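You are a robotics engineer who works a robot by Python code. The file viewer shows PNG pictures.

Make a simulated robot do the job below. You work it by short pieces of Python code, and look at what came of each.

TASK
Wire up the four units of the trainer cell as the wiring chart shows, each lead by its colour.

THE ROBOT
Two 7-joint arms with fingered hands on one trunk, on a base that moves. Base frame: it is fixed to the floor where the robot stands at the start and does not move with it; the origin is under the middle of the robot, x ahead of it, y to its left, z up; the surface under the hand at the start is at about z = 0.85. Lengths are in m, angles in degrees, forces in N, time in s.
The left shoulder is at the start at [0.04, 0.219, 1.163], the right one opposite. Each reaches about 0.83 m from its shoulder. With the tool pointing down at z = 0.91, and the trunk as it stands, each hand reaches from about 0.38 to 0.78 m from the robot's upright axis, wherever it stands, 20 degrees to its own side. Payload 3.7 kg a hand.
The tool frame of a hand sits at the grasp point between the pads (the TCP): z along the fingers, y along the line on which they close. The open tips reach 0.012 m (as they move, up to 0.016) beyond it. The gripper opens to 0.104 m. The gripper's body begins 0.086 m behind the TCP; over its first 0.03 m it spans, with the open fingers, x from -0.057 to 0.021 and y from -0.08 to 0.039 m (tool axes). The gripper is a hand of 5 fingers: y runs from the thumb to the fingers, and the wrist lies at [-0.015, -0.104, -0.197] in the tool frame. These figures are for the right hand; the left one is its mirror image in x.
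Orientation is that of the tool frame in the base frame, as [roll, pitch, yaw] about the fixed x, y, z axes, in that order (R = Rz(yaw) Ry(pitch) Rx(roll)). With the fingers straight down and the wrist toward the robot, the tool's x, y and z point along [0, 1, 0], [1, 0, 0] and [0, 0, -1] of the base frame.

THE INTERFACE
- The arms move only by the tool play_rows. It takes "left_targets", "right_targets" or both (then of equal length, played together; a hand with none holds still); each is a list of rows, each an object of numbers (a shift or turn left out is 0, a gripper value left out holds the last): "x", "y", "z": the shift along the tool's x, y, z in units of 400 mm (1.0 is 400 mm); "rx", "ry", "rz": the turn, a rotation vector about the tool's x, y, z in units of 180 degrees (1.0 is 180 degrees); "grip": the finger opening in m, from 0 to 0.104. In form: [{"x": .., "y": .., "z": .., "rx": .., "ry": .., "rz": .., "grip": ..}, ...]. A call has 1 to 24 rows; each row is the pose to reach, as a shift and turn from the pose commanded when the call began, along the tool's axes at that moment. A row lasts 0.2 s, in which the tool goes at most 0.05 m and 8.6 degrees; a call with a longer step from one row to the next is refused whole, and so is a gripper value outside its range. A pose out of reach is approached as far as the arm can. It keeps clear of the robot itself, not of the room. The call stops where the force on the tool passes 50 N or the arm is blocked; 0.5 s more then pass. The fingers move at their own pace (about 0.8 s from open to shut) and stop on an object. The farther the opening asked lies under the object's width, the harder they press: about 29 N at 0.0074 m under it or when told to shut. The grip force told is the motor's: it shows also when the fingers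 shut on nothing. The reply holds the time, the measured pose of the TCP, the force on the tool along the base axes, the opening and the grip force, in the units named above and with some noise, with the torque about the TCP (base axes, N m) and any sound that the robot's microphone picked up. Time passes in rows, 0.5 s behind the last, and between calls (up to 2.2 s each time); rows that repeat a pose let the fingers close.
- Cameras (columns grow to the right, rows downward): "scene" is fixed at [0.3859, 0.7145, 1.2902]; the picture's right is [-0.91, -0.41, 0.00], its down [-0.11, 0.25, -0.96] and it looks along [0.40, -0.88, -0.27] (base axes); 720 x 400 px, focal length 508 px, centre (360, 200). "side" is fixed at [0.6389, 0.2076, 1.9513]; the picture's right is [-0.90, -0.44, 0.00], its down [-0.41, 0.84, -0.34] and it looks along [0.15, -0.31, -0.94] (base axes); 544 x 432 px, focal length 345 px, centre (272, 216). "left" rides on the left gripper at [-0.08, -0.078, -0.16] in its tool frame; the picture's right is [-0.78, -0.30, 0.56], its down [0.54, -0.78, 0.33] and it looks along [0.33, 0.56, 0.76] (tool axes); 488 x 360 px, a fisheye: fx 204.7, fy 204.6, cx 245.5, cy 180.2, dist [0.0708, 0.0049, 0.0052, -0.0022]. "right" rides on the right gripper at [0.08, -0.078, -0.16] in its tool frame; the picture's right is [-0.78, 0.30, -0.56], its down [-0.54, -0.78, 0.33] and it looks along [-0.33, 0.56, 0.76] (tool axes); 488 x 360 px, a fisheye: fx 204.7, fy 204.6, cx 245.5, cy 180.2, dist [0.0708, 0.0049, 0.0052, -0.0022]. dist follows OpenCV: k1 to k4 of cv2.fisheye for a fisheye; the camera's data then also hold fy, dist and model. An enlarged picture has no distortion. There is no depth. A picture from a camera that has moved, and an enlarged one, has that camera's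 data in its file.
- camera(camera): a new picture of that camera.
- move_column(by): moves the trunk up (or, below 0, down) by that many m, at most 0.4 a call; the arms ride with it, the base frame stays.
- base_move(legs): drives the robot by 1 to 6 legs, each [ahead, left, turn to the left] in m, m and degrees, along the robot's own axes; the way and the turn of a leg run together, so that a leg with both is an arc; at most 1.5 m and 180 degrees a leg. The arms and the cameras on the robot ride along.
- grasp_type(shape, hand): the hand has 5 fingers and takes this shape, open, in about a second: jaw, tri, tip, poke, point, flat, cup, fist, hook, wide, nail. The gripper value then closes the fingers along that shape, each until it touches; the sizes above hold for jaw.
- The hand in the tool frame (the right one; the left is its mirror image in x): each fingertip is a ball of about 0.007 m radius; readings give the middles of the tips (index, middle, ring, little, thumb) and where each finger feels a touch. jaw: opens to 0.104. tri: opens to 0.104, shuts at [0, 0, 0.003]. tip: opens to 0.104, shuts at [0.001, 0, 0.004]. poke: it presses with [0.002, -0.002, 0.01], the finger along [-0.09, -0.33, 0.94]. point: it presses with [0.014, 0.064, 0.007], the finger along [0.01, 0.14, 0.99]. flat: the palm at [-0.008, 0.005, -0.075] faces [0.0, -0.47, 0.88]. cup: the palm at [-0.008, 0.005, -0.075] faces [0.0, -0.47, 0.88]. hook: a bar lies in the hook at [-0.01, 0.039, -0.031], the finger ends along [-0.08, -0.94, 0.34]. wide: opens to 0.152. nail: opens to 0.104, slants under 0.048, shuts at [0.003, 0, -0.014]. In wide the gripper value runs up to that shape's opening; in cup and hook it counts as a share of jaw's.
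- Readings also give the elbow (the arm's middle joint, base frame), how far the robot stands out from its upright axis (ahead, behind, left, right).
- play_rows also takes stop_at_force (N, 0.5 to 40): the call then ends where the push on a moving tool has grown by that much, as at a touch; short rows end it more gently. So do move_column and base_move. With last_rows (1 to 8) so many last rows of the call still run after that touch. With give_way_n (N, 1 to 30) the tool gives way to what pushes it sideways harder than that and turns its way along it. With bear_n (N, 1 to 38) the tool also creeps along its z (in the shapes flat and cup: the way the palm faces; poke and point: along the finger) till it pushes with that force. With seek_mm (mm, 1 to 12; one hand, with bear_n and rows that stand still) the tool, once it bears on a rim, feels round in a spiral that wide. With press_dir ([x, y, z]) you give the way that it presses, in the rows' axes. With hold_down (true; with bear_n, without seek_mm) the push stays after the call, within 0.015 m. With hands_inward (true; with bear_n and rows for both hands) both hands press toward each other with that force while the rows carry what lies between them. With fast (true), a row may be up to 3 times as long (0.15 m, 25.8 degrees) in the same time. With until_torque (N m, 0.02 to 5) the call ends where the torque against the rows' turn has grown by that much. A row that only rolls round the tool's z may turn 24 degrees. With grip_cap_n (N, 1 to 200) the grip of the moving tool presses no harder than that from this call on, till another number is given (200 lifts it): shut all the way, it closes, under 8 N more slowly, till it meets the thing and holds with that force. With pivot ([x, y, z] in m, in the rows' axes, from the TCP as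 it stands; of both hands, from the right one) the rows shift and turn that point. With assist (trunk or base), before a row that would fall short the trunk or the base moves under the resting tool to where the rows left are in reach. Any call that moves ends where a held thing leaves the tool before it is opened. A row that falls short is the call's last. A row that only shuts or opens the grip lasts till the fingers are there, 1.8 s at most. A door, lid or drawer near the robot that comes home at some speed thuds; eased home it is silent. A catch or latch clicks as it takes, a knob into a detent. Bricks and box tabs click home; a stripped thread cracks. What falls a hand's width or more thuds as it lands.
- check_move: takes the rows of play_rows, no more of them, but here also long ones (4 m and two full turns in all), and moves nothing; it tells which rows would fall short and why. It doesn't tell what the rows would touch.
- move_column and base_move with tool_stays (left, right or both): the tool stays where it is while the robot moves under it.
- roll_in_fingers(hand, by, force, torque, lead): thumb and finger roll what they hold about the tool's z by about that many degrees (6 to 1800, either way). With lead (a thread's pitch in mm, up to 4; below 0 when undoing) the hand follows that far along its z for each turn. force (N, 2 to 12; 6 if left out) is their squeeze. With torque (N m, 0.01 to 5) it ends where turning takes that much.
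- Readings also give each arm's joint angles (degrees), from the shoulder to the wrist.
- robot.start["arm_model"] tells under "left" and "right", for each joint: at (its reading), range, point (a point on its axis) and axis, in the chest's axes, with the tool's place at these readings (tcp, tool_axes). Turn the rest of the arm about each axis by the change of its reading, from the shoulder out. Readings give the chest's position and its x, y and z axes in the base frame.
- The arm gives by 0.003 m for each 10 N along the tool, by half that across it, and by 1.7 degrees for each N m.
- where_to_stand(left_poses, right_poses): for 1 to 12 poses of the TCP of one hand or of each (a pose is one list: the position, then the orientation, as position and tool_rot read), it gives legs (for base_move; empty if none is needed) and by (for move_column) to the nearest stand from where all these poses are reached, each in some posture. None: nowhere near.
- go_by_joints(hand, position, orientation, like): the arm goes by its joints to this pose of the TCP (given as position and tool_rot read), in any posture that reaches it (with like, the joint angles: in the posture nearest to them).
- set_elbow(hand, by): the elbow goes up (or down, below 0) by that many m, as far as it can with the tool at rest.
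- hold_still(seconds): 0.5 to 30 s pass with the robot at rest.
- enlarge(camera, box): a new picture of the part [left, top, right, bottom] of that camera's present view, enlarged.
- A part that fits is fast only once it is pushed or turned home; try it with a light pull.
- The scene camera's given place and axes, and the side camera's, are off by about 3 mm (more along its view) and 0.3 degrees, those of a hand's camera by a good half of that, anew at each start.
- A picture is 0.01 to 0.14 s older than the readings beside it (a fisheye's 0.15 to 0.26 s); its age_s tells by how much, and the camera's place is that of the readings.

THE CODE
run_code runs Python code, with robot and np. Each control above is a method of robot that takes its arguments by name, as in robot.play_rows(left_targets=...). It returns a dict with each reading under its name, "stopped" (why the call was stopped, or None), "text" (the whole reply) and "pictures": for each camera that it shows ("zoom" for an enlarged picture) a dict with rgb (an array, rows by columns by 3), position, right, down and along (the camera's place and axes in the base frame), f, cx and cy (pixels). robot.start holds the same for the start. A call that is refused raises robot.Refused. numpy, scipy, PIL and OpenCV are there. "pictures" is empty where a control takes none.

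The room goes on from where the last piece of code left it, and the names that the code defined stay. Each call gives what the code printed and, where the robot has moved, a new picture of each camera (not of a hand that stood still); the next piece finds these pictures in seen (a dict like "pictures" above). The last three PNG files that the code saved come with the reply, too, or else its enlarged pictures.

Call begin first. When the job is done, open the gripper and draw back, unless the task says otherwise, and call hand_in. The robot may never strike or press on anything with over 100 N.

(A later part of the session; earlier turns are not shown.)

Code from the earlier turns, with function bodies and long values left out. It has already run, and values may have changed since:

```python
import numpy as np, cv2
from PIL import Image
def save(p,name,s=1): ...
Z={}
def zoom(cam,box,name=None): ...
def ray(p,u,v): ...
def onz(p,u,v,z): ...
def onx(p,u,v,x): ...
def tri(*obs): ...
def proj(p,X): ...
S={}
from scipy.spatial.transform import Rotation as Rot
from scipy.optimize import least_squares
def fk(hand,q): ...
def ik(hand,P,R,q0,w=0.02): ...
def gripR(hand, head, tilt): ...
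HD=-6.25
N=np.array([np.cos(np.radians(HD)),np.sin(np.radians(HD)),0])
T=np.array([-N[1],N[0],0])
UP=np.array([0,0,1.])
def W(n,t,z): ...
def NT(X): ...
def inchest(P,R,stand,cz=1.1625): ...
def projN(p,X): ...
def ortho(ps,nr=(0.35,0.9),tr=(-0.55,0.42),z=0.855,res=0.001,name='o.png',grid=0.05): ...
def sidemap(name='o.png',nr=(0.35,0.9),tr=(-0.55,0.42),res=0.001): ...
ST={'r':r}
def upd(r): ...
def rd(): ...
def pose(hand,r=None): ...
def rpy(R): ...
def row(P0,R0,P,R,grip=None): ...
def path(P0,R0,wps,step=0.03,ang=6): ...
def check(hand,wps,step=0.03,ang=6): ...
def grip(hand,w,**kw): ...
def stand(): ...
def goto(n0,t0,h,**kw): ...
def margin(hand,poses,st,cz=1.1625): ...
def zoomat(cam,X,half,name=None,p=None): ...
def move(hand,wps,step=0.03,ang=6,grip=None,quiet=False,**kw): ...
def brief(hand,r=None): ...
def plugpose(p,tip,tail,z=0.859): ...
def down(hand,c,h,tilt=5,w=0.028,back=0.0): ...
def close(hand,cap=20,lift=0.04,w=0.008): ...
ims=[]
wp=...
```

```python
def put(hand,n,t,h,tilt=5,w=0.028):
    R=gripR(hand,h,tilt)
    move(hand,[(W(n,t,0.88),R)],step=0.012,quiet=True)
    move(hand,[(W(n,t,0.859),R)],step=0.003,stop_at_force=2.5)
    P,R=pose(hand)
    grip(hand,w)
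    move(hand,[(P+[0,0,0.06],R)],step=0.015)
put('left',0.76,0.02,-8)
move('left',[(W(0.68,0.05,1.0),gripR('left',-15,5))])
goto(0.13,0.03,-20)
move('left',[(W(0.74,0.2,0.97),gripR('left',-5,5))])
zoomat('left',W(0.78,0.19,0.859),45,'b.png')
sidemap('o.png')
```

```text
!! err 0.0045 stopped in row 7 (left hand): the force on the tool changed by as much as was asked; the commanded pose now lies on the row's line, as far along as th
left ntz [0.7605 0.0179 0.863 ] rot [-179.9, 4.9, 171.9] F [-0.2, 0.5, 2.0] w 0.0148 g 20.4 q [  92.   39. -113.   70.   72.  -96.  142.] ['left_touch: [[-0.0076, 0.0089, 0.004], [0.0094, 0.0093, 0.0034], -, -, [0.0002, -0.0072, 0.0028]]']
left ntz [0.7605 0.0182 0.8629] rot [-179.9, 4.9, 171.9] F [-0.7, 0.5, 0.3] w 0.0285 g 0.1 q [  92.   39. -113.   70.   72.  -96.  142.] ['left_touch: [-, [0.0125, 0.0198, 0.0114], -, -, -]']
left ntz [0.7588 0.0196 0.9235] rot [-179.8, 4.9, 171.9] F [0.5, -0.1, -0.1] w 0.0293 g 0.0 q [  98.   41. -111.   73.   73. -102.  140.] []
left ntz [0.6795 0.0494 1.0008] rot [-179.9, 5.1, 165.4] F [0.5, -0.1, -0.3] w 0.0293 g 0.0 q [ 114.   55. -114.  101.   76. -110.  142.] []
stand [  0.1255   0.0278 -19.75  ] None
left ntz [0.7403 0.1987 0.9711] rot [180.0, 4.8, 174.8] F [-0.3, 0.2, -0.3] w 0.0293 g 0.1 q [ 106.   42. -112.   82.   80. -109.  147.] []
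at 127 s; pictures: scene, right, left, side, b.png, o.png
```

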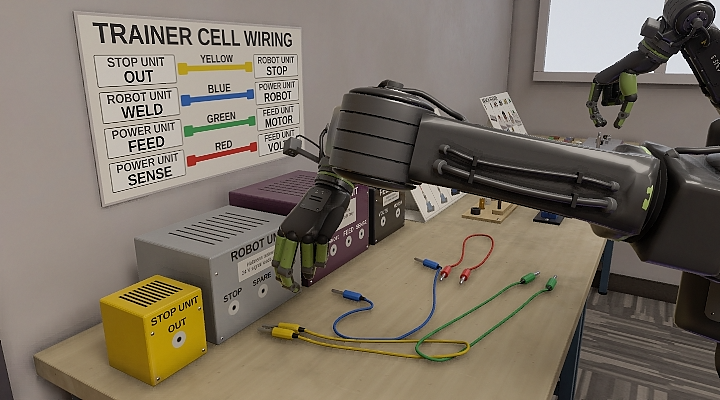

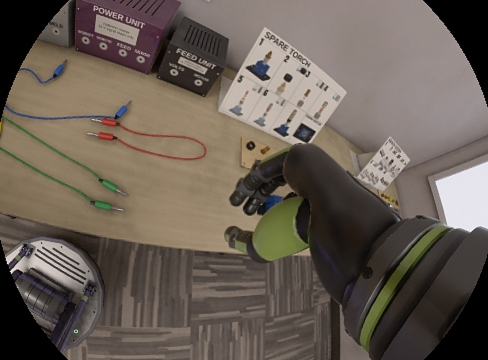

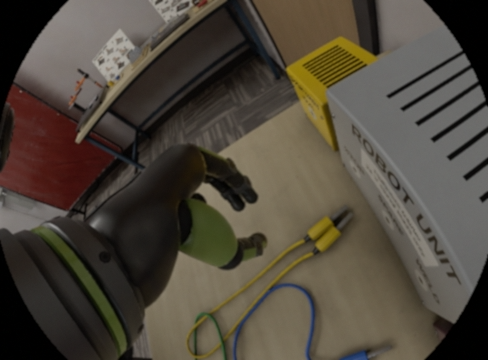

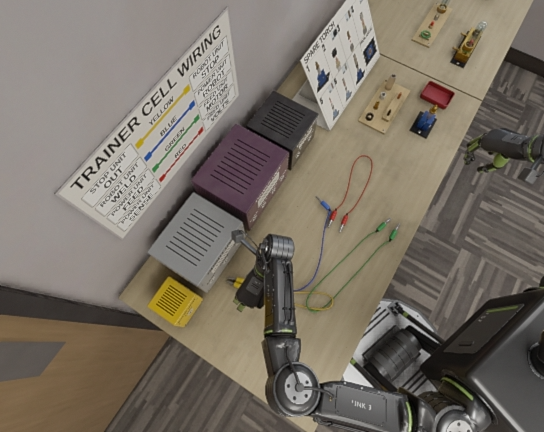

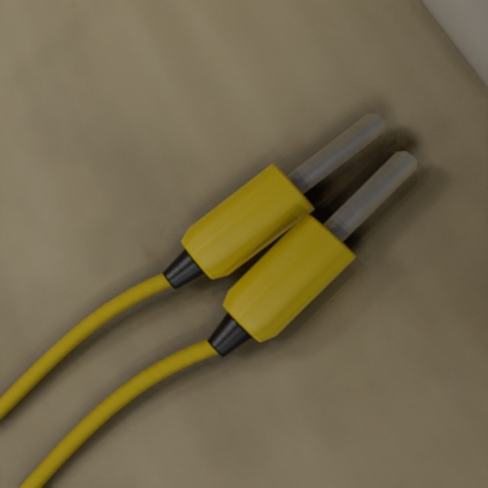

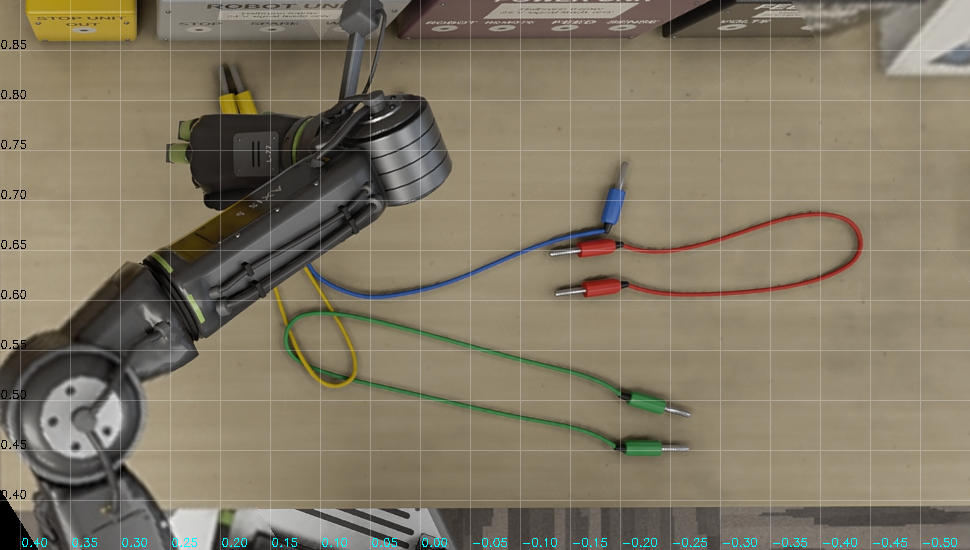

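```python
p=Z['b.png']
c1,h1=plugpose(p,(378,119),(170,282));c2,h2=plugpose(p,(409,157),(214,349))
A=onz(p,170,282,0.859);B=onz(p,140,293,0.858);A2=onz(p,214,349,0.859);print(NT(A),NT(B),NT(A2),NT(onz(p,180,358,0.858)))
R=gripR('left',-8,3);Pg=B.copy();Pg[2]=0.863
move('left',[(Pg+[0,0,0.06],R),(Pg+[0,0,0.022],R)],step=0.02,grip=0.012)
move('left',[(Pg+[0,0,-0.003],R)],step=0.003,stop_at_force=2.5)
zoomat('left',Pg,45,'a.png');zoomat('scene',Pg,35,'b.png')
```

```text
len 0.0731 centre ntz [0.7852 0.1875 0.859 ] head 7.0
len 0.0735 centre ntz [0.7877 0.1699 0.859 ] head 13.5
[0.7599 0.1815 0.859 ] [0.7504 0.1823 0.858 ] [0.763 0.161 0.859] [0.7532 0.1624 0.858 ]
left ntz [0.7503 0.183  0.8851] rot [179.7, 3.1, 172.3] F [0.7, -0.5, 0.3] w 0.0117 g 0.1 q [  95.   37. -114.   76.   76. -101.  147.] []
!! err 0.0038 stopped in row 9 (left hand): the force on the tool changed by as much as was asked; the commanded pose now lies on the row's line, as far along as th
left ntz [0.7508 0.1836 0.8635] rot [-180.0, 3.3, 171.8] F [0.7, 0.2, 0.5] w 0.0118 g 0.0 q [  94.   37. -115.   75.   76.  -98.  148.] ['left_touch: [-, [0.0134, 0.011, 0.0123], -, -, -]']
at 131 s; pictures: scene, left, side, a.png, b.png
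```

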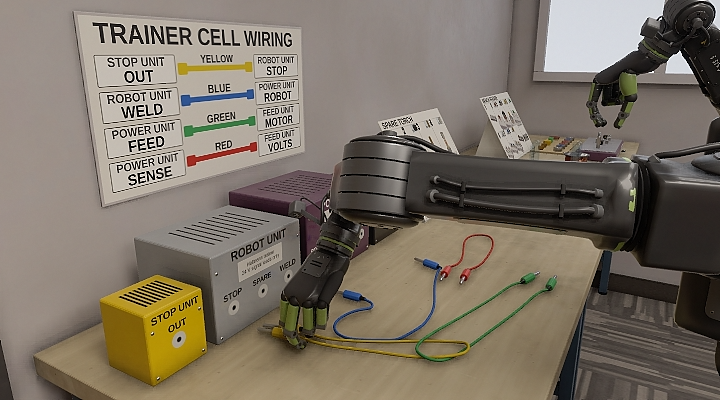

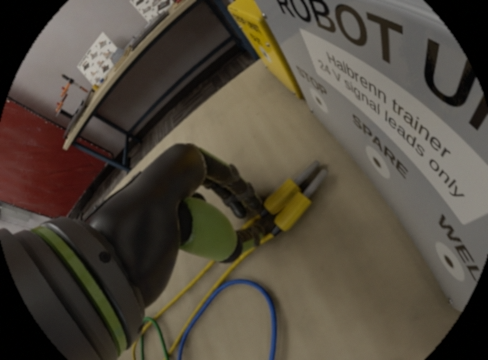

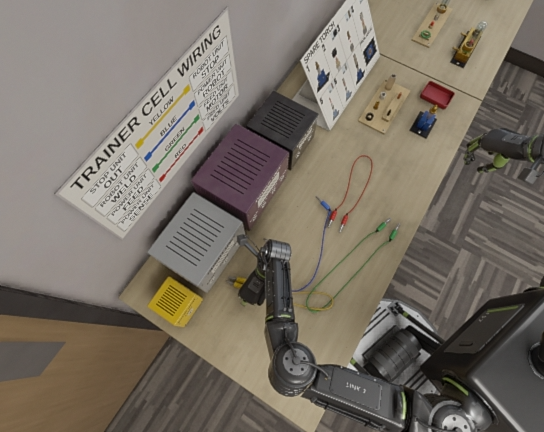

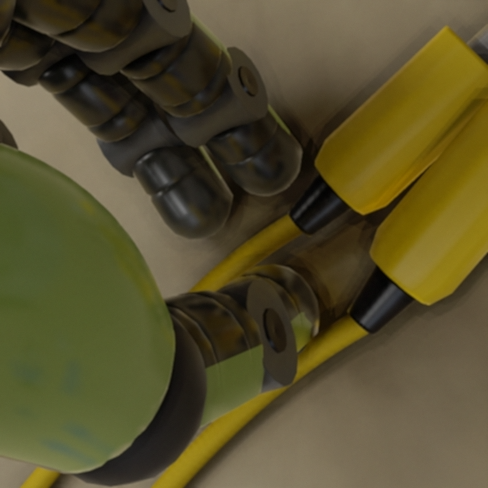

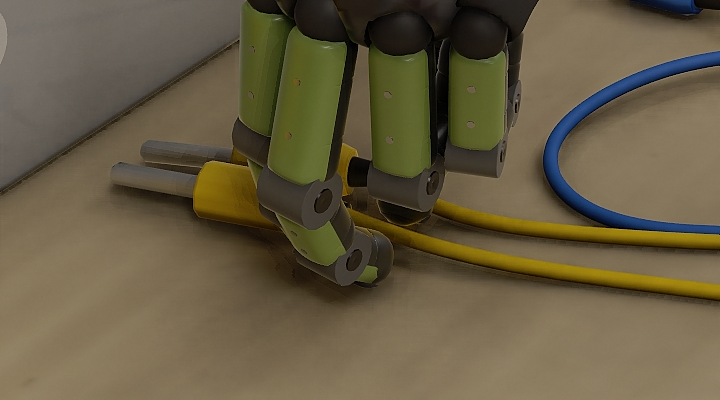

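```python
P,R=pose('left')
grip('left',0.001,grip_cap_n=5)
move('left',[(P+[0,0,0.0015],R),(W(0.73,0.215,0.8655),R),(W(0.725,0.26,0.8655),gripR('left',0,3))],step=0.008)
zoomat('left',pose('left')[0],45,'a.png')
grip('left',0.028,grip_cap_n=20)
P,R=pose('left')
move('left',[(P+[0,0,0.05],R),(W(0.73,0.25,0.96),gripR('left',-6,5))],step=0.015)
zoomat('left',W(0.77,0.22,0.859),60,'b.png')
```

```text
left ntz [0.7505 0.1833 0.8642] rot [179.9, 3.3, 171.8] F [0.4, 0.3, 2.7] w 0.0002 g 5.0 q [  94.   37. -115.   75.   76.  -98.  148.] ['left_touch: [-, [0.0133, 0.0021, 0.0129], -, -, -]']
left ntz [0.7254 0.2601 0.8655] rot [-179.7, 2.7, -179.9] F [-0.4, 0.5, -0.7] w 0.0002 g 5.4 q [  94.   49. -114.   83.   75. -100.  151.] []
left ntz [0.7249 0.26   0.8638] rot [-179.7, 2.7, -179.9] F [0.1, 0.1, -0.1] w 0.029 g 0.0 q [  94.   49. -114.   83.   75. -100.  151.] []
left ntz [0.7301 0.2507 0.9592] rot [180.0, 4.9, 174.1] F [-0.1, 1.4, 0.7] w 0.029 g 0.0 q [ 106.   50. -114.   89.   76. -107.  146.] []
at 140 s; pictures: scene, left, side, a.png, b.png
```

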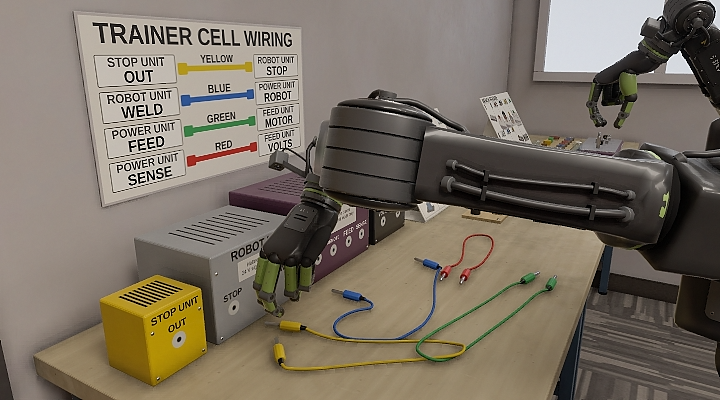

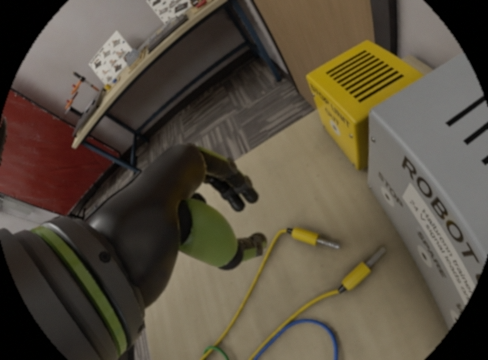

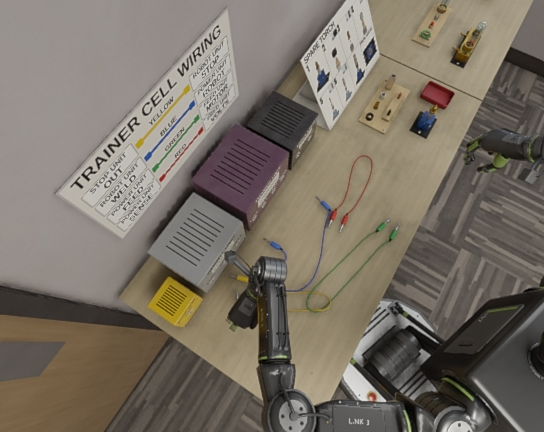

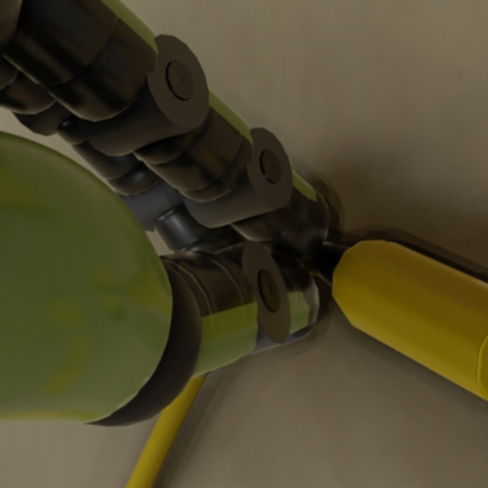

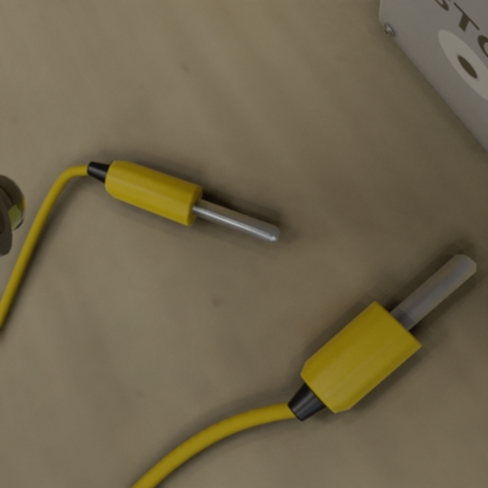

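```python
p=Z['b.png']
c1,h1=plugpose(p,(277,235),(89,168));c2,h2=plugpose(p,(470,261),(294,412))
zz=down('left',c1,h1,tilt=10,back=0.002,w=0.03)
zoomat('left',pose('left')[0]+0.01*N,45,'c.png')
if zz<0.866:
    close('left',cap=25,w=0.006)
    move('left',[(W(0.755,0.33,0.905),gripR('left',HD,10))],step=0.012,ang=5)
    rd()
    P,R=pose('left')
    zoomat('left',P+0.045*N,65,'a.png');zoomat('scene',P+0.05*N,45,'b.png')
```

```text
len 0.0727 centre ntz [0.7543 0.2354 0.859 ] head -50.3
len 0.0727 centre ntz [0.7894 0.1616 0.859 ] head 10.6
!! err 0.0056 stopped in row 11 (left hand): the force on the tool changed by as much as was asked; the commanded pose now lies on the row's line, as far along as t
left ntz [0.7531 0.2373 0.8646] rot [179.8, 9.9, 129.7] F [0.5, 0.5, 0.0] w 0.0307 g 0.2 q [  99.   61. -121.  102.   50.  -74.  123.] ['left_touch: [-, [0.0139, 0.0203, 0.0126], -, -, -]']
left ntz [0.7529 0.2373 0.8647] rot [179.8, 10.0, 129.7] F [-0.1, -1.0, 1.5] w 0.0118 g 24.2 q [  99.   61. -121.  102.   50.  -74.  123.] ['left_touch: [[-0.0093, 0.0076, 0.0048], [0.0089, 0.0094, 0.0049], -, -, [-0.0004, -0.0074, 0.0043]]']
left ntz [0.7527 0.2364 0.9036] rot [179.8, 9.9, 129.7] F [-0.3, -0.7, 0.1] w 0.0121 g 23.3 q [ 103.   63. -118.  104.   53.  -78.  118.] ['left_touch: [[-0.0069, 0.0078, 0.0055], [0.0082, 0.0075, 0.0028], -, -, [-0.0002, -0.0065, 0.0039]]']
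left ntz [0.7546 0.3318 0.9042] rot [-179.7, 9.6, 174.0] F [-0.2, -0.6, -0.4] w 0.0114 g 20.3 q [ 102.   60. -116.   87.   65.  -96.  141.] ['left_touch: [[-0.0083, 0.0068, 0.0049], [0.0096, 0.0091, 0.0035], -, -, [0.0015, -0.0067, 0.0034]]']
at 151 s; pictures: scene, left, side, c.png, a.png, b.png
```

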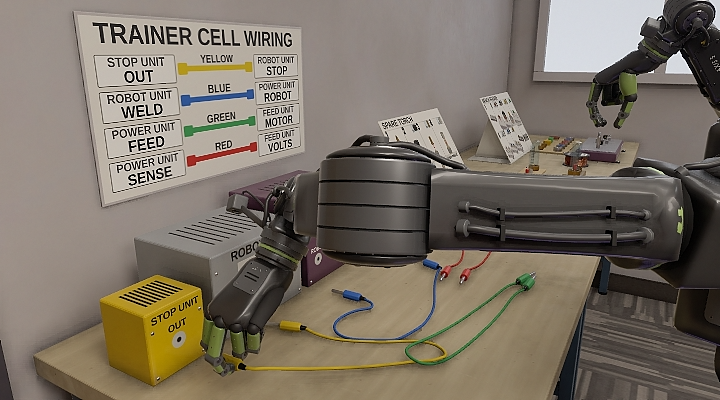

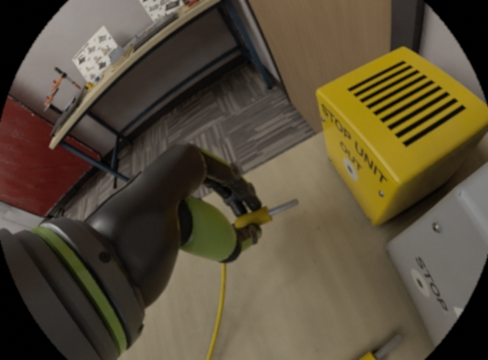

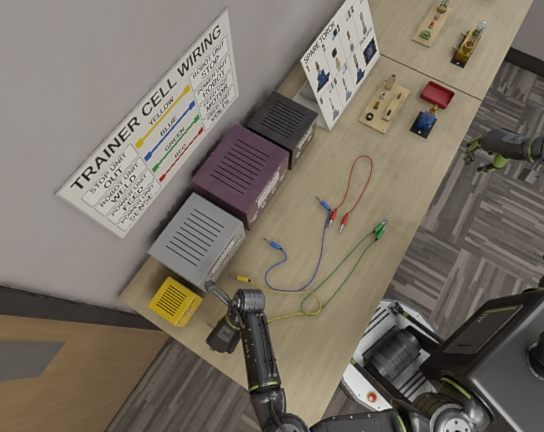

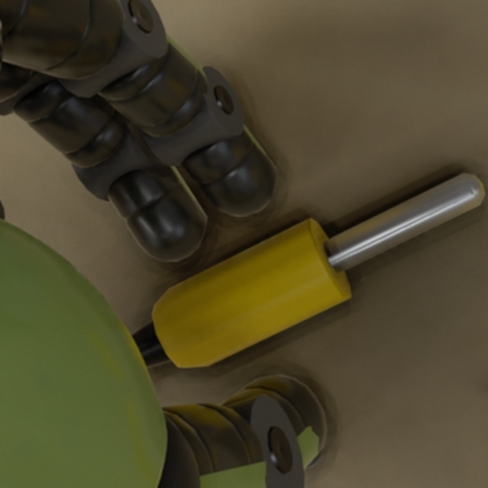

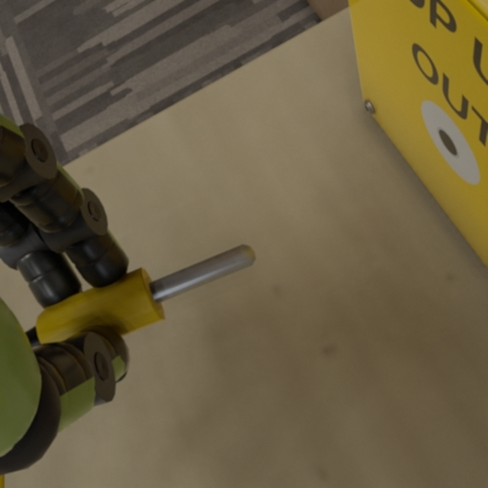

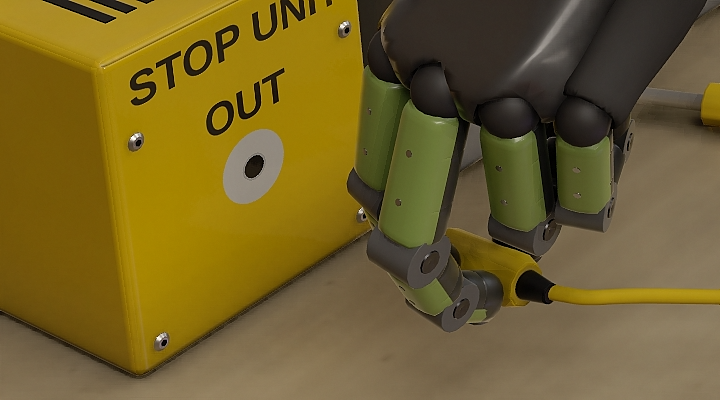

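```python
SK={'OUT':(0.330,0.899),'STOP':(0.220,0.8997),'SPARE':(0.150,0.8996),'WELD':(0.080,0.9),'ROBOT':(-0.0145,0.9),'REMOTE':(-0.0695,0.9),'FEED':(-0.1295,0.901),'SENSE':(-0.184,0.901),'VOLTS':(-0.287,0.902),'MOTOR':(-0.367,0.902)}
SX={k:W(0.856,t,z) for k,(t,z) in SK.items()}
def patch(p,X,half=0.025,res=0.00025):
    g=np.arange(-half,half+1e-9,res);a,b=np.meshgrid(g,g)
    Pt=X-a[...,None]*T-b[...,None]*UP
    u,v=projN(p,Pt);im=np.asarray(p['rgb']).astype(np.uint8)
    o=cv2.remap(im,(u-0.5).astype(np.float32),(v-0.5).astype(np.float32),cv2.INTER_LINEAR)
    return o,g
def findsock(p,X):
    u,v=proj(p,X);h,w=p['rgb'].shape[:2]
    if not(8<u<w-8 and 8<v<h-8) or (X-p['position'])@p['along']<0.02: return None
    o,g=patch(p,X);m=o.astype(float).min(2);res=g[1]-g[0]
    rr=np.arange(-56,57)*res;a,b=np.meshgrid(rr,rr);r=np.hypot(a,b)
    tp=np.where((r>0.0042)&(r<0.0115),1.,np.where(r<=0.0042,-1.0,0)).astype(np.float32)
    tp=cv2.GaussianBlur(tp,(0,0),2)
    s=cv2.matchTemplate(m.astype(np.float32),tp,cv2.TM_CCOEFF_NORMED)
    j,i=np.unravel_index(s.argmax(),s.shape)
    c=np.array([i+56,j+56.]);yy,xx=np.mgrid[:m.shape[0],:m.shape[1]]
    for it in range(3):
        d=np.hypot(xx-c[0],yy-c[1])*res
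        ring=np.median(m[(d>0.006)&(d<0.009)])
        wt=np.clip(0.8*ring-m,0,None)*(d<0.0075)
        if wt.sum()<1:return None
        c=np.array([(wt*xx).sum(),(wt*yy).sum()])/wt.sum()
    Xs=X-(g[0]+c[0]*res)*T-(g[0]+c[1]*res)*UP
    cv2.circle(o,(int(round(c[0])),int(round(c[1]))),16,(255,0,0),1)
    return proj(p,Xs),float(s.max()),o,Xs
OBS=[];tiles=[]
def addobs(cam,p,names=None,thr=0.6):
    for k in names or SX:
        f=findsock(p,SX[k])
        if f is None: continue
        ok=f[1]>thr
        if ok: OBS.append((cam,{a:b for a,b in p.items() if a!='rgb'},k,f[0]))
        o=f[2].copy();cv2.putText(o,'%s %s %.2f %s'%(cam,k,f[1],'' if ok else 'NO'),(2,12),0,0.42,(0,255,0) if ok else (255,0,0),1);tiles.append(o)
        if ok: print(cam,k,NT(f[3]),round(f[1],2))
def showtiles(name='t.png',nc=7):
    global tiles
    t=tiles+[np.zeros_like(tiles[0])]*(-len(tiles)%nc)
    Image.fromarray(np.vstack([np.hstack(t[i:i+nc]) for i in range(0,len(t),nc)])).save(name);tiles=[]
addobs('scene',S['sc_L']);addobs('scene',S['sc_R']);addobs('right',S['r_units']);addobs('left',S['l_units']);addobs('left',Z['a.png'],['OUT'])
addobs('side',S['side_plugs'])
for k in ['OUT','WELD','REMOTE','SENSE','MOTOR']:
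    addobs('side',zoomat('side',SX[k],35))
for k in ['ROBOT','SENSE','MOTOR']:
    addobs('right',zoomat('right',SX[k],40))
addobs('left',zoomat('left',SX['STOP'],45))
showtiles()
```

```text
scene OUT [0.856  0.33   0.8994] 0.85
scene STOP [0.856  0.22   0.8996] 0.83
scene SPARE [0.856  0.1499 0.8998] 0.83
scene WELD [0.856 0.08  0.9  ] 0.83
scene ROBOT [ 0.856  -0.015   0.9002] 0.89
scene WELD [0.856 0.08  0.9  ] 0.84
scene ROBOT [ 0.856  -0.015   0.9002] 0.88
scene REMOTE [ 0.856  -0.07    0.9004] 0.89
scene FEED [ 0.856  -0.13    0.9006] 0.88
scene SENSE [ 0.856  -0.1849  0.9007] 0.89
scene VOLTS [ 0.856  -0.2899  0.9009] 0.86
scene MOTOR [ 0.856  -0.3698  0.9012] 0.86
right WELD [0.856  0.0783 0.9048] 0.86
right ROBOT [ 0.856  -0.0159  0.9046] 0.91
right REMOTE [ 0.856  -0.0704  0.9045] 0.9
right FEED [ 0.856  -0.1298  0.9045] 0.9
right SENSE [ 0.856  -0.1842  0.9044] 0.91
right VOLTS [ 0.856  -0.288   0.9043] 0.88
right MOTOR [ 0.856  -0.3669  0.9042] 0.87
left OUT [0.856  0.3304 0.8986] 0.79
left STOP [0.856  0.2205 0.8986] 0.87
left SPARE [0.856  0.1506 0.8986] 0.87
left WELD [0.856  0.0808 0.8987] 0.87
left ROBOT [ 0.856  -0.0138  0.8987] 0.87
left REMOTE [ 0.856  -0.0685  0.8987] 0.88
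left OUT [0.856  0.3247 0.9101] 0.8
right SPARE [0.856  0.1468 0.9046] 0.85
right WELD [0.856  0.0771 0.9045] 0.86
right ROBOT [ 0.856  -0.0172  0.9044] 0.91
right REMOTE [ 0.856  -0.0718  0.9043] 0.91
right FEED [ 0.856  -0.1313  0.9042] 0.9
right SENSE [ 0.856  -0.1857  0.9042] 0.91
right REMOTE [ 0.856  -0.0716  0.9044] 0.91
right FEED [ 0.856  -0.131   0.9044] 0.9
right SENSE [ 0.856  -0.1854  0.9043] 0.91
right VOLTS [ 0.856  -0.2891  0.9042] 0.88
right VOLTS [ 0.856  -0.2893  0.9042] 0.88
right MOTOR [ 0.856  -0.3682  0.9041] 0.89
left STOP [0.856  0.2215 0.9118] 0.74
at 151 s; pictures: t.png
```

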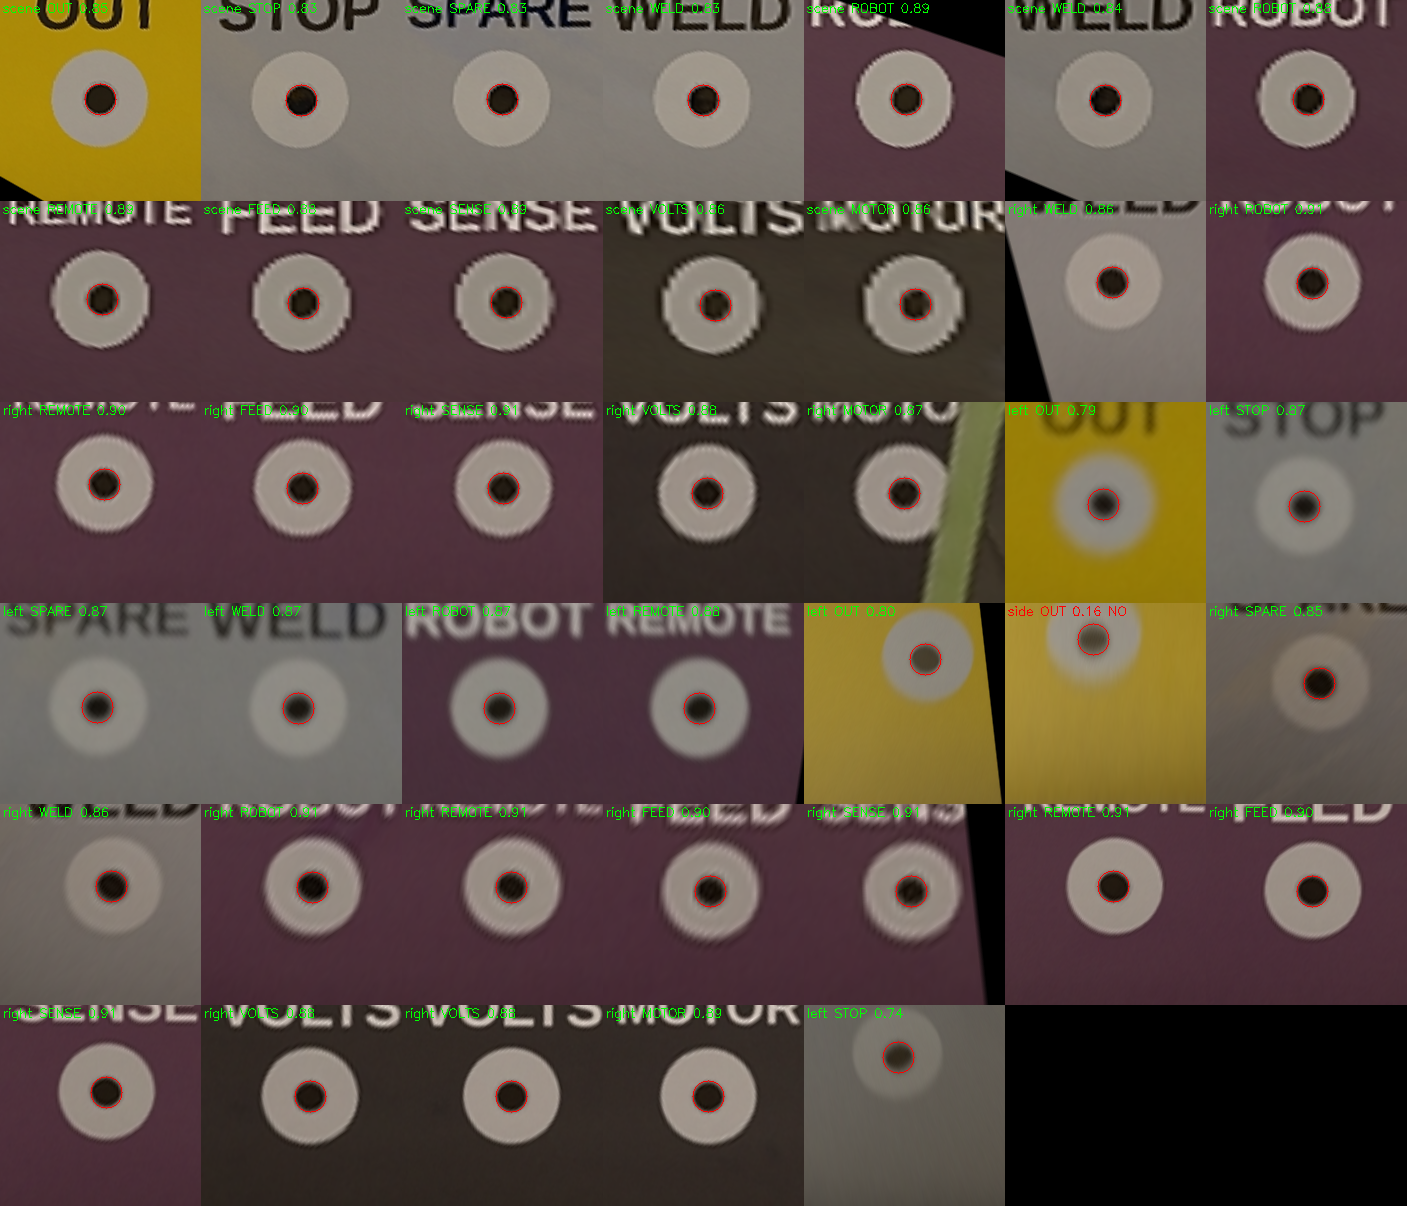

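```python
SK={'OUT':0.330,'STOP':0.220,'SPARE':0.150,'WELD':0.080,'ROBOT':-0.015,'REMOTE':-0.070,'FEED':-0.130,'SENSE':-0.185,'VOLTS':-0.290,'MOTOR':-0.370}
SX={k:W(0.859,t,0.9) for k,t in SK.items()}
PV={}
PV['side0']=zoomat('side',pose('left')[0]+0.05*N,36,'a.png');PV['pose0']=pose('left');PV['left0']=Z['a.png']
move('left',[(W(0.70,0.30,0.93),gripR('left',-40,25))],step=0.015);rd()
for k in ['OUT','STOP','SPARE','WELD']: addobs('left',zoomat('left',SX[k],40),[k])
move('left',[(W(0.72,0.28,0.93),gripR('left',10,25))],step=0.015);rd()
for k in ['OUT','STOP']: addobs('left',zoomat('left',SX[k],40),[k])
P,R=pose('left');PV['pose1']=(P,R)
PV['left1']=zoomat('left',P-0.025*R[:,0],40,'b.png');PV['scene1']=zoomat('scene',P-0.025*R[:,0],34,'c.png')
for k in ['OUT','WELD','REMOTE','SENSE','MOTOR']:
    addobs('side',zoomat('side',SX[k],35),thr=0.5)
```

```text
left ntz [0.7006 0.299  0.9298] rot [-179.8, 25.0, 139.9] F [-0.2, 0.8, 0.0] w 0.0118 g 22.9 q [ 107.   84. -118.  123.   41.  -79.  131.] ['left_touch: [[-0.0092, 0.0067, 0.0051], [0.0101, 0.0079, 0.0026], -, -, [0.0007, -0.0076, 0.0042]]']
left OUT [0.859  0.3312 0.8962] 0.83
left STOP [0.859  0.2196 0.8969] 0.84
left SPARE [0.859  0.1488 0.8972] 0.84
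left WELD [0.859  0.0784 0.8976] 0.84
left ntz [0.7204 0.2804 0.9305] rot [-179.8, 25.3, -170.0] F [0.3, -1.3, -0.5] w 0.0096 g 18.5 q [  92.   58.  -99.  100.   60. -114.  172.] ['left_touch: [[-0.009, 0.0063, 0.0042], [0.0087, 0.0081, 0.0025], -, -, [0.0004, -0.0084, 0.0041]]']
left OUT [0.859  0.331  0.8971] 0.83
left STOP [0.859  0.2196 0.8977] 0.84
side OUT [0.859  0.3337 0.9023] 0.82
side STOP [0.859  0.2238 0.9044] 0.88
side SPARE [0.859  0.1541 0.9055] 0.88
side WELD [0.859  0.0846 0.9069] 0.86
side ROBOT [ 0.859  -0.0095  0.9088] 0.86
side ROBOT [ 0.859  -0.0095  0.9085] 0.87
side REMOTE [ 0.859  -0.0639  0.9094] 0.87
side FEED [ 0.859  -0.123   0.9106] 0.86
side SENSE [ 0.859  -0.1772  0.9116] 0.78
side REMOTE [ 0.859  -0.0638  0.9096] 0.87
side FEED [ 0.859  -0.1229  0.9109] 0.84
side SENSE [ 0.859  -0.177   0.9118] 0.75
at 156 s; pictures: scene, left, side, a.png, b.png, c.png
```

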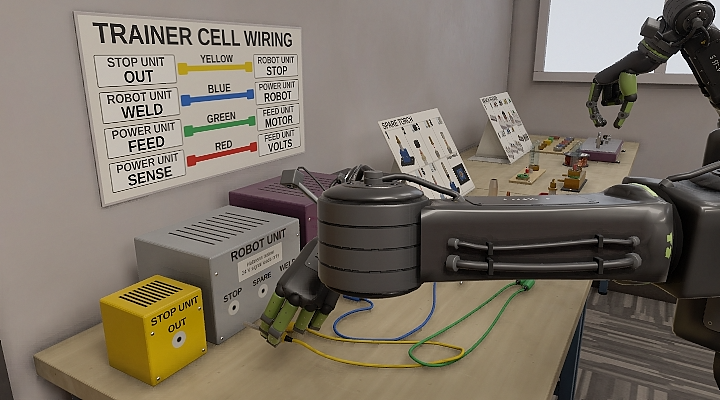

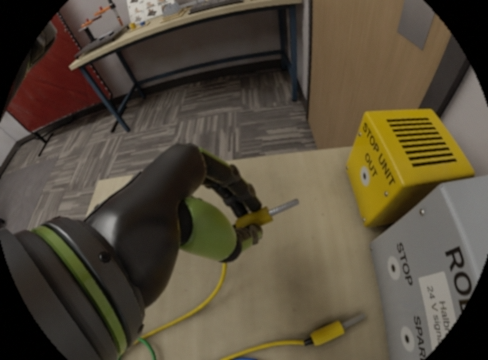

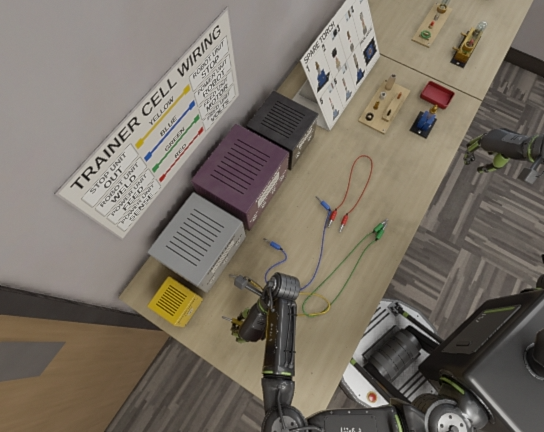

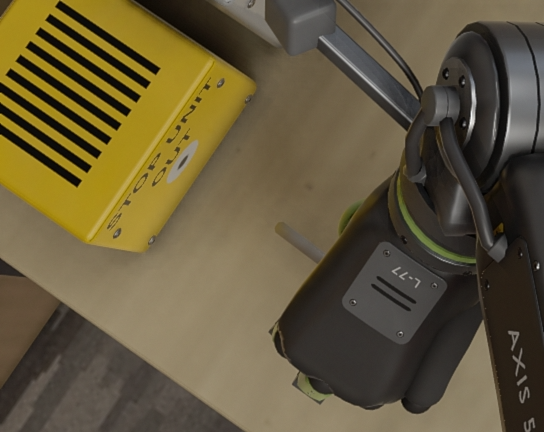

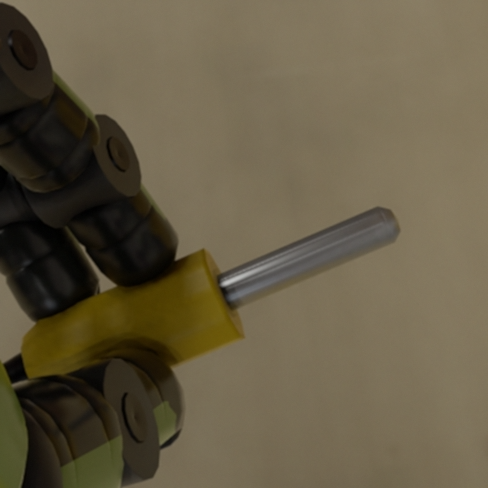

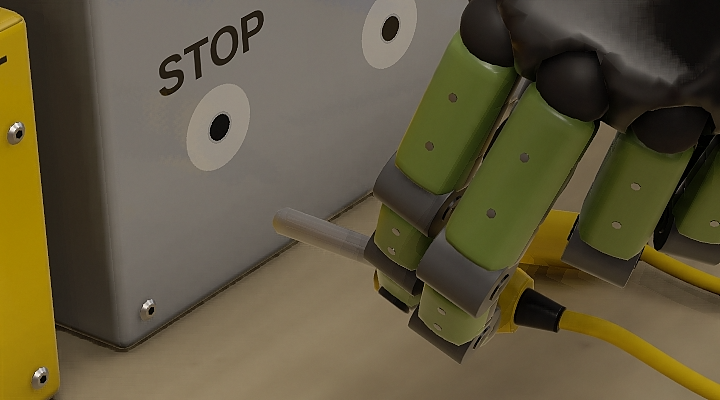

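```python
CAMS=['scene','side','left','right']
def corr(p,c):
    M=np.c_[p['right'],p['down'],p['along']]
    U,_,Vt=np.linalg.svd(M);M=U@Vt
    M2=M@Rot.from_rotvec(c[3:6]).as_matrix()
    q=dict(p);q['position']=np.array(p['position'])+M@c[:3];q['right'],q['down'],q['along']=M2.T
    return q
def bundle(verbose=True):
    global CC,SX,LINE
    keys=sorted({(o[0],)+tuple(np.round(o[1]['position'],3)) for o in OBS if o[0] in('left','right')})
    def sx(l,k):
        a=np.radians(HD)+l[2];n=np.array([np.cos(a),np.sin(a),0]);t=np.array([-n[1],n[0],0])
        return W(0.859+l[0],l[1],0.9+l[3])+t*SK[k]
    def f(x,det=False):
        l=x[:4];cs={c:x[4+6*i:10+6*i] for i,c in enumerate(CAMS)};e=x[28:].reshape(-1,6);res=[]
        for cam,p,k,uv in OBS:
            c=cs[cam]
            if cam in('left','right'): c=c+e[keys.index((cam,)+tuple(np.round(p['position'],3)))]
            X=sx(l,k);q=corr(p,c);d=np.linalg.norm(X-q['position'])
            res+=list((proj(q,X)-uv)/p['f']*d/(0.0002+0.0003*d))
        if det:return np.array(res)
        res+=list(l/[0.01,0.01,0.02,0.0007])
        for c in CAMS:
            s=[0.002,0.002,0.004,0.0035,0.0035,0.0035] if c in('scene','side') else [0.0012,0.0012,0.002,0.002,0.002,0.002]
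            res+=list(cs[c]/s)
        res+=list((e/[0.0005,0.0005,0.0005,0.002,0.002,0.002]).ravel())
        return np.array(res)
    s=least_squares(f,np.zeros(28+6*len(keys)),x_scale=0.001,loss='soft_l1')
    LINE=s.x[:4];CC={c:s.x[4+6*i:10+6*i] for i,c in enumerate(CAMS)};SX={k:sx(LINE,k) for k in SK}
    if verbose:
        print('line',LINE,np.degrees(LINE[2]),'rms',np.sqrt(np.mean(f(s.x,True)**2)))
        for c in CAMS:print(c,CC[c][:3]*1000,np.degrees(CC[c][3:]))
        print((s.x[28:].reshape(-1,6)*[1000,1000,1000,57.3,57.3,57.3]).round(2))
bundle()
def C(cam,p): return corr(p,CC[cam])
def intool(X,ps): return ps[1].T@(X-ps[0])
a=C('left',PV['left1']);b=C('scene',PV['scene1'])
X,e=tri((a,392,223),(b,279,219));print('tip',NT(X),e,intool(X,PV['pose1']))
# pin axis from two planes
def plane(p,u1,u2):
    o,d1=ray(p,*u1);o,d2=ray(p,*u2);n=np.cross(d1,d2);return o,n/np.linalg.norm(n)
o1,n1=plane(a,(392,223),(226,292));o2,n2=plane(b,(279,219),(562,319))
ax=np.cross(n1,n2);ax/=np.linalg.norm(ax);print('axis tool',PV['pose1'][1].T@ax)
a0=C('left',PV['left0']);s0=C('side',PV['side0'])
X,e=tri((a0,251,254),(s0,277,228));print('tip0',NT(X),e,intool(X,PV['pose0']))
o1,n1=plane(a0,(251,254),(155,291));o2,n2=plane(s0,(277,228),(321,257))
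ax=np.cross(n1,n2);ax/=np.linalg.norm(ax);print('axis tool',PV['pose0'][1].T@ax)
print(NT(SX['OUT']))
```

```text
line [ 0.0005  0.0003  0.0041 -0.0003] 0.23324012932005758 rms 0.2527386368053186
scene [-0.1462 -0.4197  3.4191] [-0.0428 -0.1755  0.0563]
side [ 0.5651 -0.3786  3.0207] [0.0499 0.1067 0.0002]
left [ 0.0405 -0.2336  0.4118] [ 0.1233 -0.0028 -0.0877]
right [-0.4989  0.3275 -1.4285] [-0.0353  0.0873 -0.1131]
[[-0.11  0.04 -0.34  0.05 -0.01 -0.1 ]
 [ 0.43 -0.38  0.2   0.09  0.04 -0.02]
 [ 0.23  0.06 -0.14 -0.04  0.05 -0.02]
 [-0.77  0.18  0.3   0.   -0.1   0.05]
 [-0.06  0.03  0.13 -0.05 -0.   -0.07]
 [-0.02  0.03 -0.22  0.01  0.09 -0.02]]
tip [0.7667 0.2921 0.9334] [0.0001, 0.0001] [-0.0439 -0.0014  0.0182]
axis tool [ 0.9682  0.0367 -0.2475]
tip0 [0.598 0.27  2.031] [0.0, 0.0] [-0.0335 -0.0635 -1.1371]
axis tool [ 0.0032 -0.0544 -0.9985]
[0.8582 0.3303 0.8997]
at 156 s; pictures: none, as the robot has not moved
```

```python
grip('left',0.002,grip_cap_n=28);rd();print(ST['r']['left_fingertips'])
P,R=pose('left');PV['pose1']=(P,R)
PV['left1']=zoomat('left',P-0.025*R[:,0],40,'b.png');PV['scene1']=zoomat('scene',P-0.025*R[:,0],34,'c.png')
tipT=np.array([-0.0439,-0.0014,0.0182])
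print(proj(C('left',PV['left1']),P+R@tipT),proj(C('scene',PV['scene1']),P+R@tipT))
```

```text
left ntz [0.7185 0.2801 0.931 ] rot [-179.8, 25.4, -170.1] F [-0.1, 0.0, -0.1] w 0.0 g 5.6 q [  92.   58.  -99.  100.   59. -114.  172.] ['heard: thud']
[[-0.0061, 0.0067, 0.0039], [0.0086, 0.0022, 0.0018], [0.0243, -0.0072, -0.0589], [0.0366, -0.0085, -0.0644], [-0.0002, 0.0013, 0.0008]]
[391.6677 218.863 ] [278.664 221.02 ]
at 158 s; pictures: scene, left, side, b.png, c.png
```

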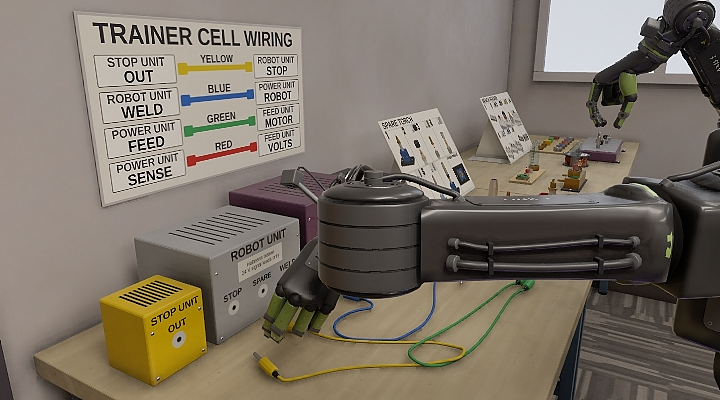

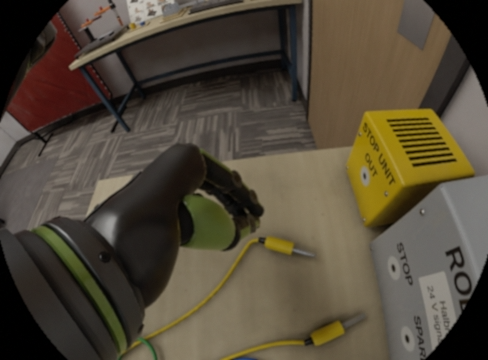

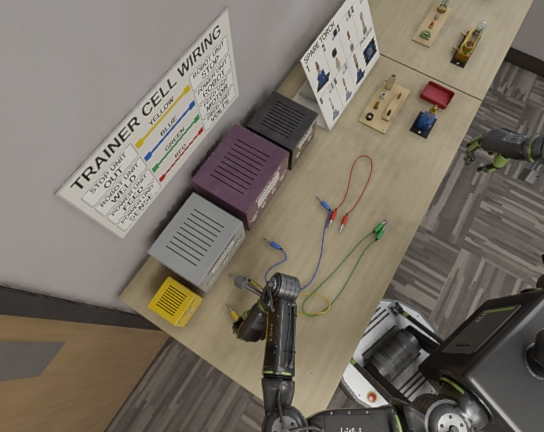

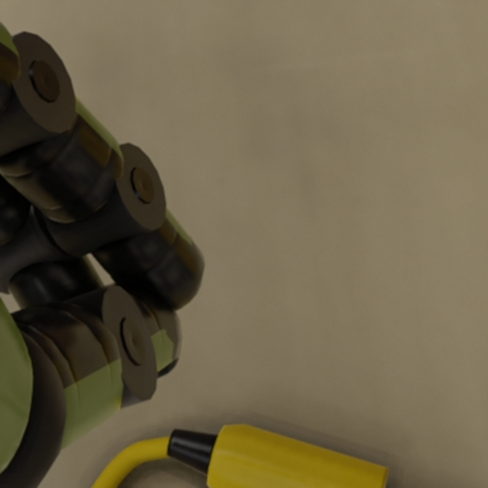

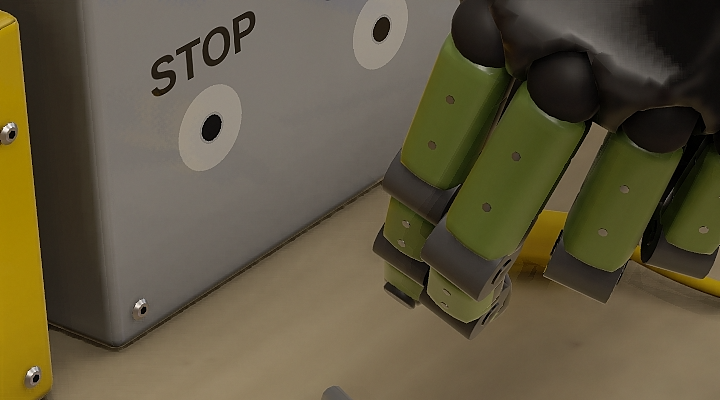

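```python
move('left',[(W(0.72,0.27,0.95),gripR('left',-15,5))],grip=0.03,step=0.015);rd()
zoomat('left',W(0.75,0.27,0.859),50,'b.png');zoomat('scene',W(0.75,0.27,0.859),35,'c.png')
```

```text
left ntz [0.7213 0.2682 0.9505] rot [-180.0, 4.8, 164.7] F [-0.3, 0.3, -0.4] w 0.0296 g 0.0 q [  97.   59.  -98.   97.   64. -111.  135.] []
at 160 s; pictures: scene, left, side, b.png, c.png
```

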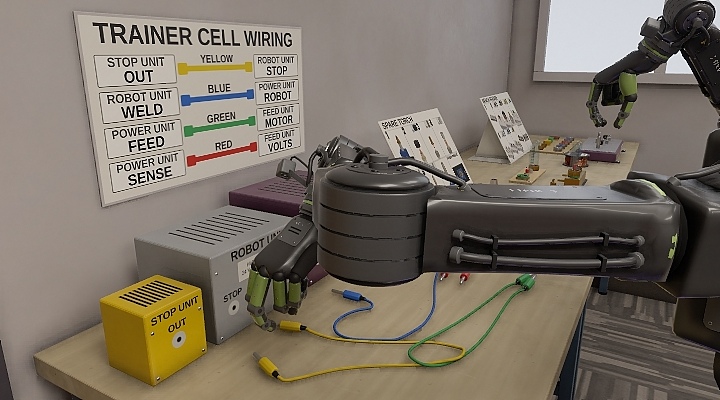

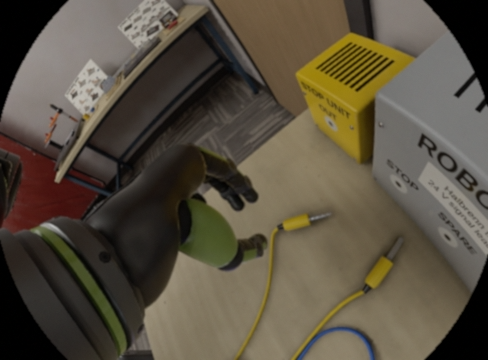

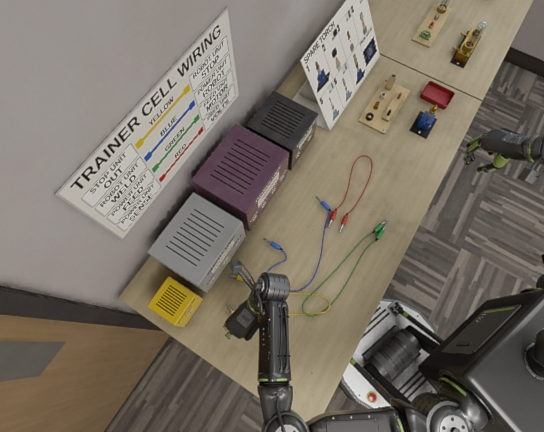

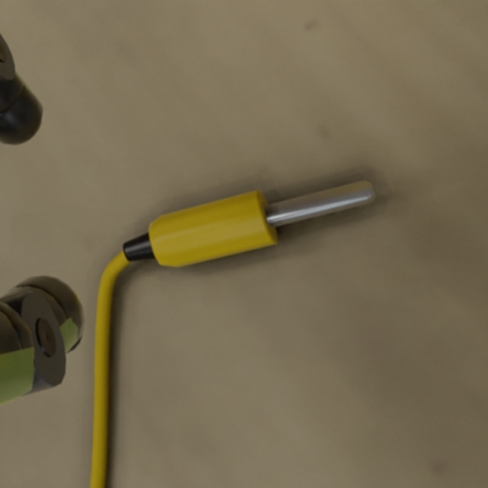

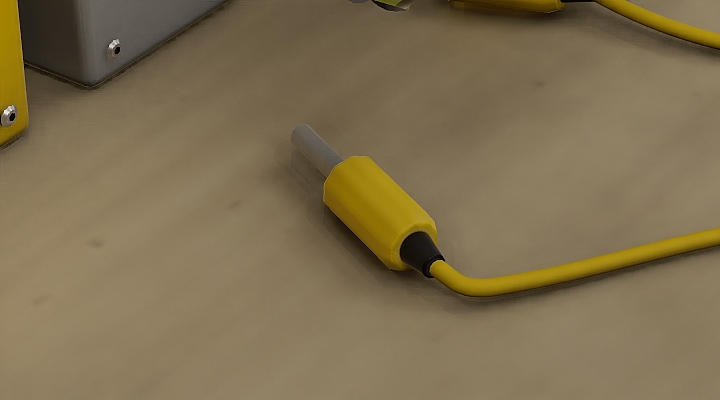

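```python
a=C('left',Z['b.png']);b=C('scene',Z['c.png'])
print(tri((a,372,191),(b,301,133)),tri((a,127,251),(b,433,267)))
X=onz(a,210,229,0.8585);print('dia',57/a['f']*((X-a['position'])@a['along']))
c1,h1=plugpose(a,(372,191),(127,251),0.8585)
def down(hand,c,h,tilt=1,w=0.028,back=0.0,F=4):
    R=gripR(hand,h,tilt);a=np.array([np.cos(np.radians(h)),np.sin(np.radians(h)),0])
    Pg=np.array([c[0],c[1],0.863])-a*(back+0.0035*np.sin(np.radians(tilt)))
    move(hand,[(Pg+[0,0,0.06],R),(Pg+[0,0,0.025],R)],step=0.02,grip=w,quiet=True)
    r=move(hand,[(Pg+[0,0,-0.006],R)],step=0.003,stop_at_force=F)
    return pose(hand)[0][2]
zz=down('left',c1,h1,tilt=1,w=0.028,back=0.0)
r=rd();print(r['left_mean force'],r['left_fingertips'])
zoomat('left',pose('left')[0]+0.01*N,45,'c.png')
```

```text
(array([0.8118, 0.1669, 0.8581]), [0.0009, 0.0009]) (array([0.7477, 0.2015, 0.8579]), [0.0007, 0.0007])
dia 0.01689113933516876
len 0.0727 centre ntz [0.746  0.2723 0.8585] head -28.1
!! err 0.0053 stopped in row 11 (left hand): the force on the tool changed by as much as was asked; the commanded pose now lies on the row's line, as far along as t
left ntz [0.748  0.2717 0.8619] rot [179.8, 1.0, 152.0] F [0.9, 0.3, 0.7] w 0.0285 g 0.0 q [  89.   57. -104.   90.   58.  -96.  124.] ['left_touch: [[-0.0058, 0.022, 0.0117], [0.0129, 0.0186, 0.0124], -, -, -]']
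[0.15, 0.85, 0.9] [[-0.0085, 0.0208, 0.0026], [0.008, 0.0211, 0.0041], [0.0249, -0.0064, -0.0563], [0.0362, -0.0076, -0.0625], [0.0001, -0.0217, 0.0028]]
at 165 s; pictures: scene, left, side, c.png
```

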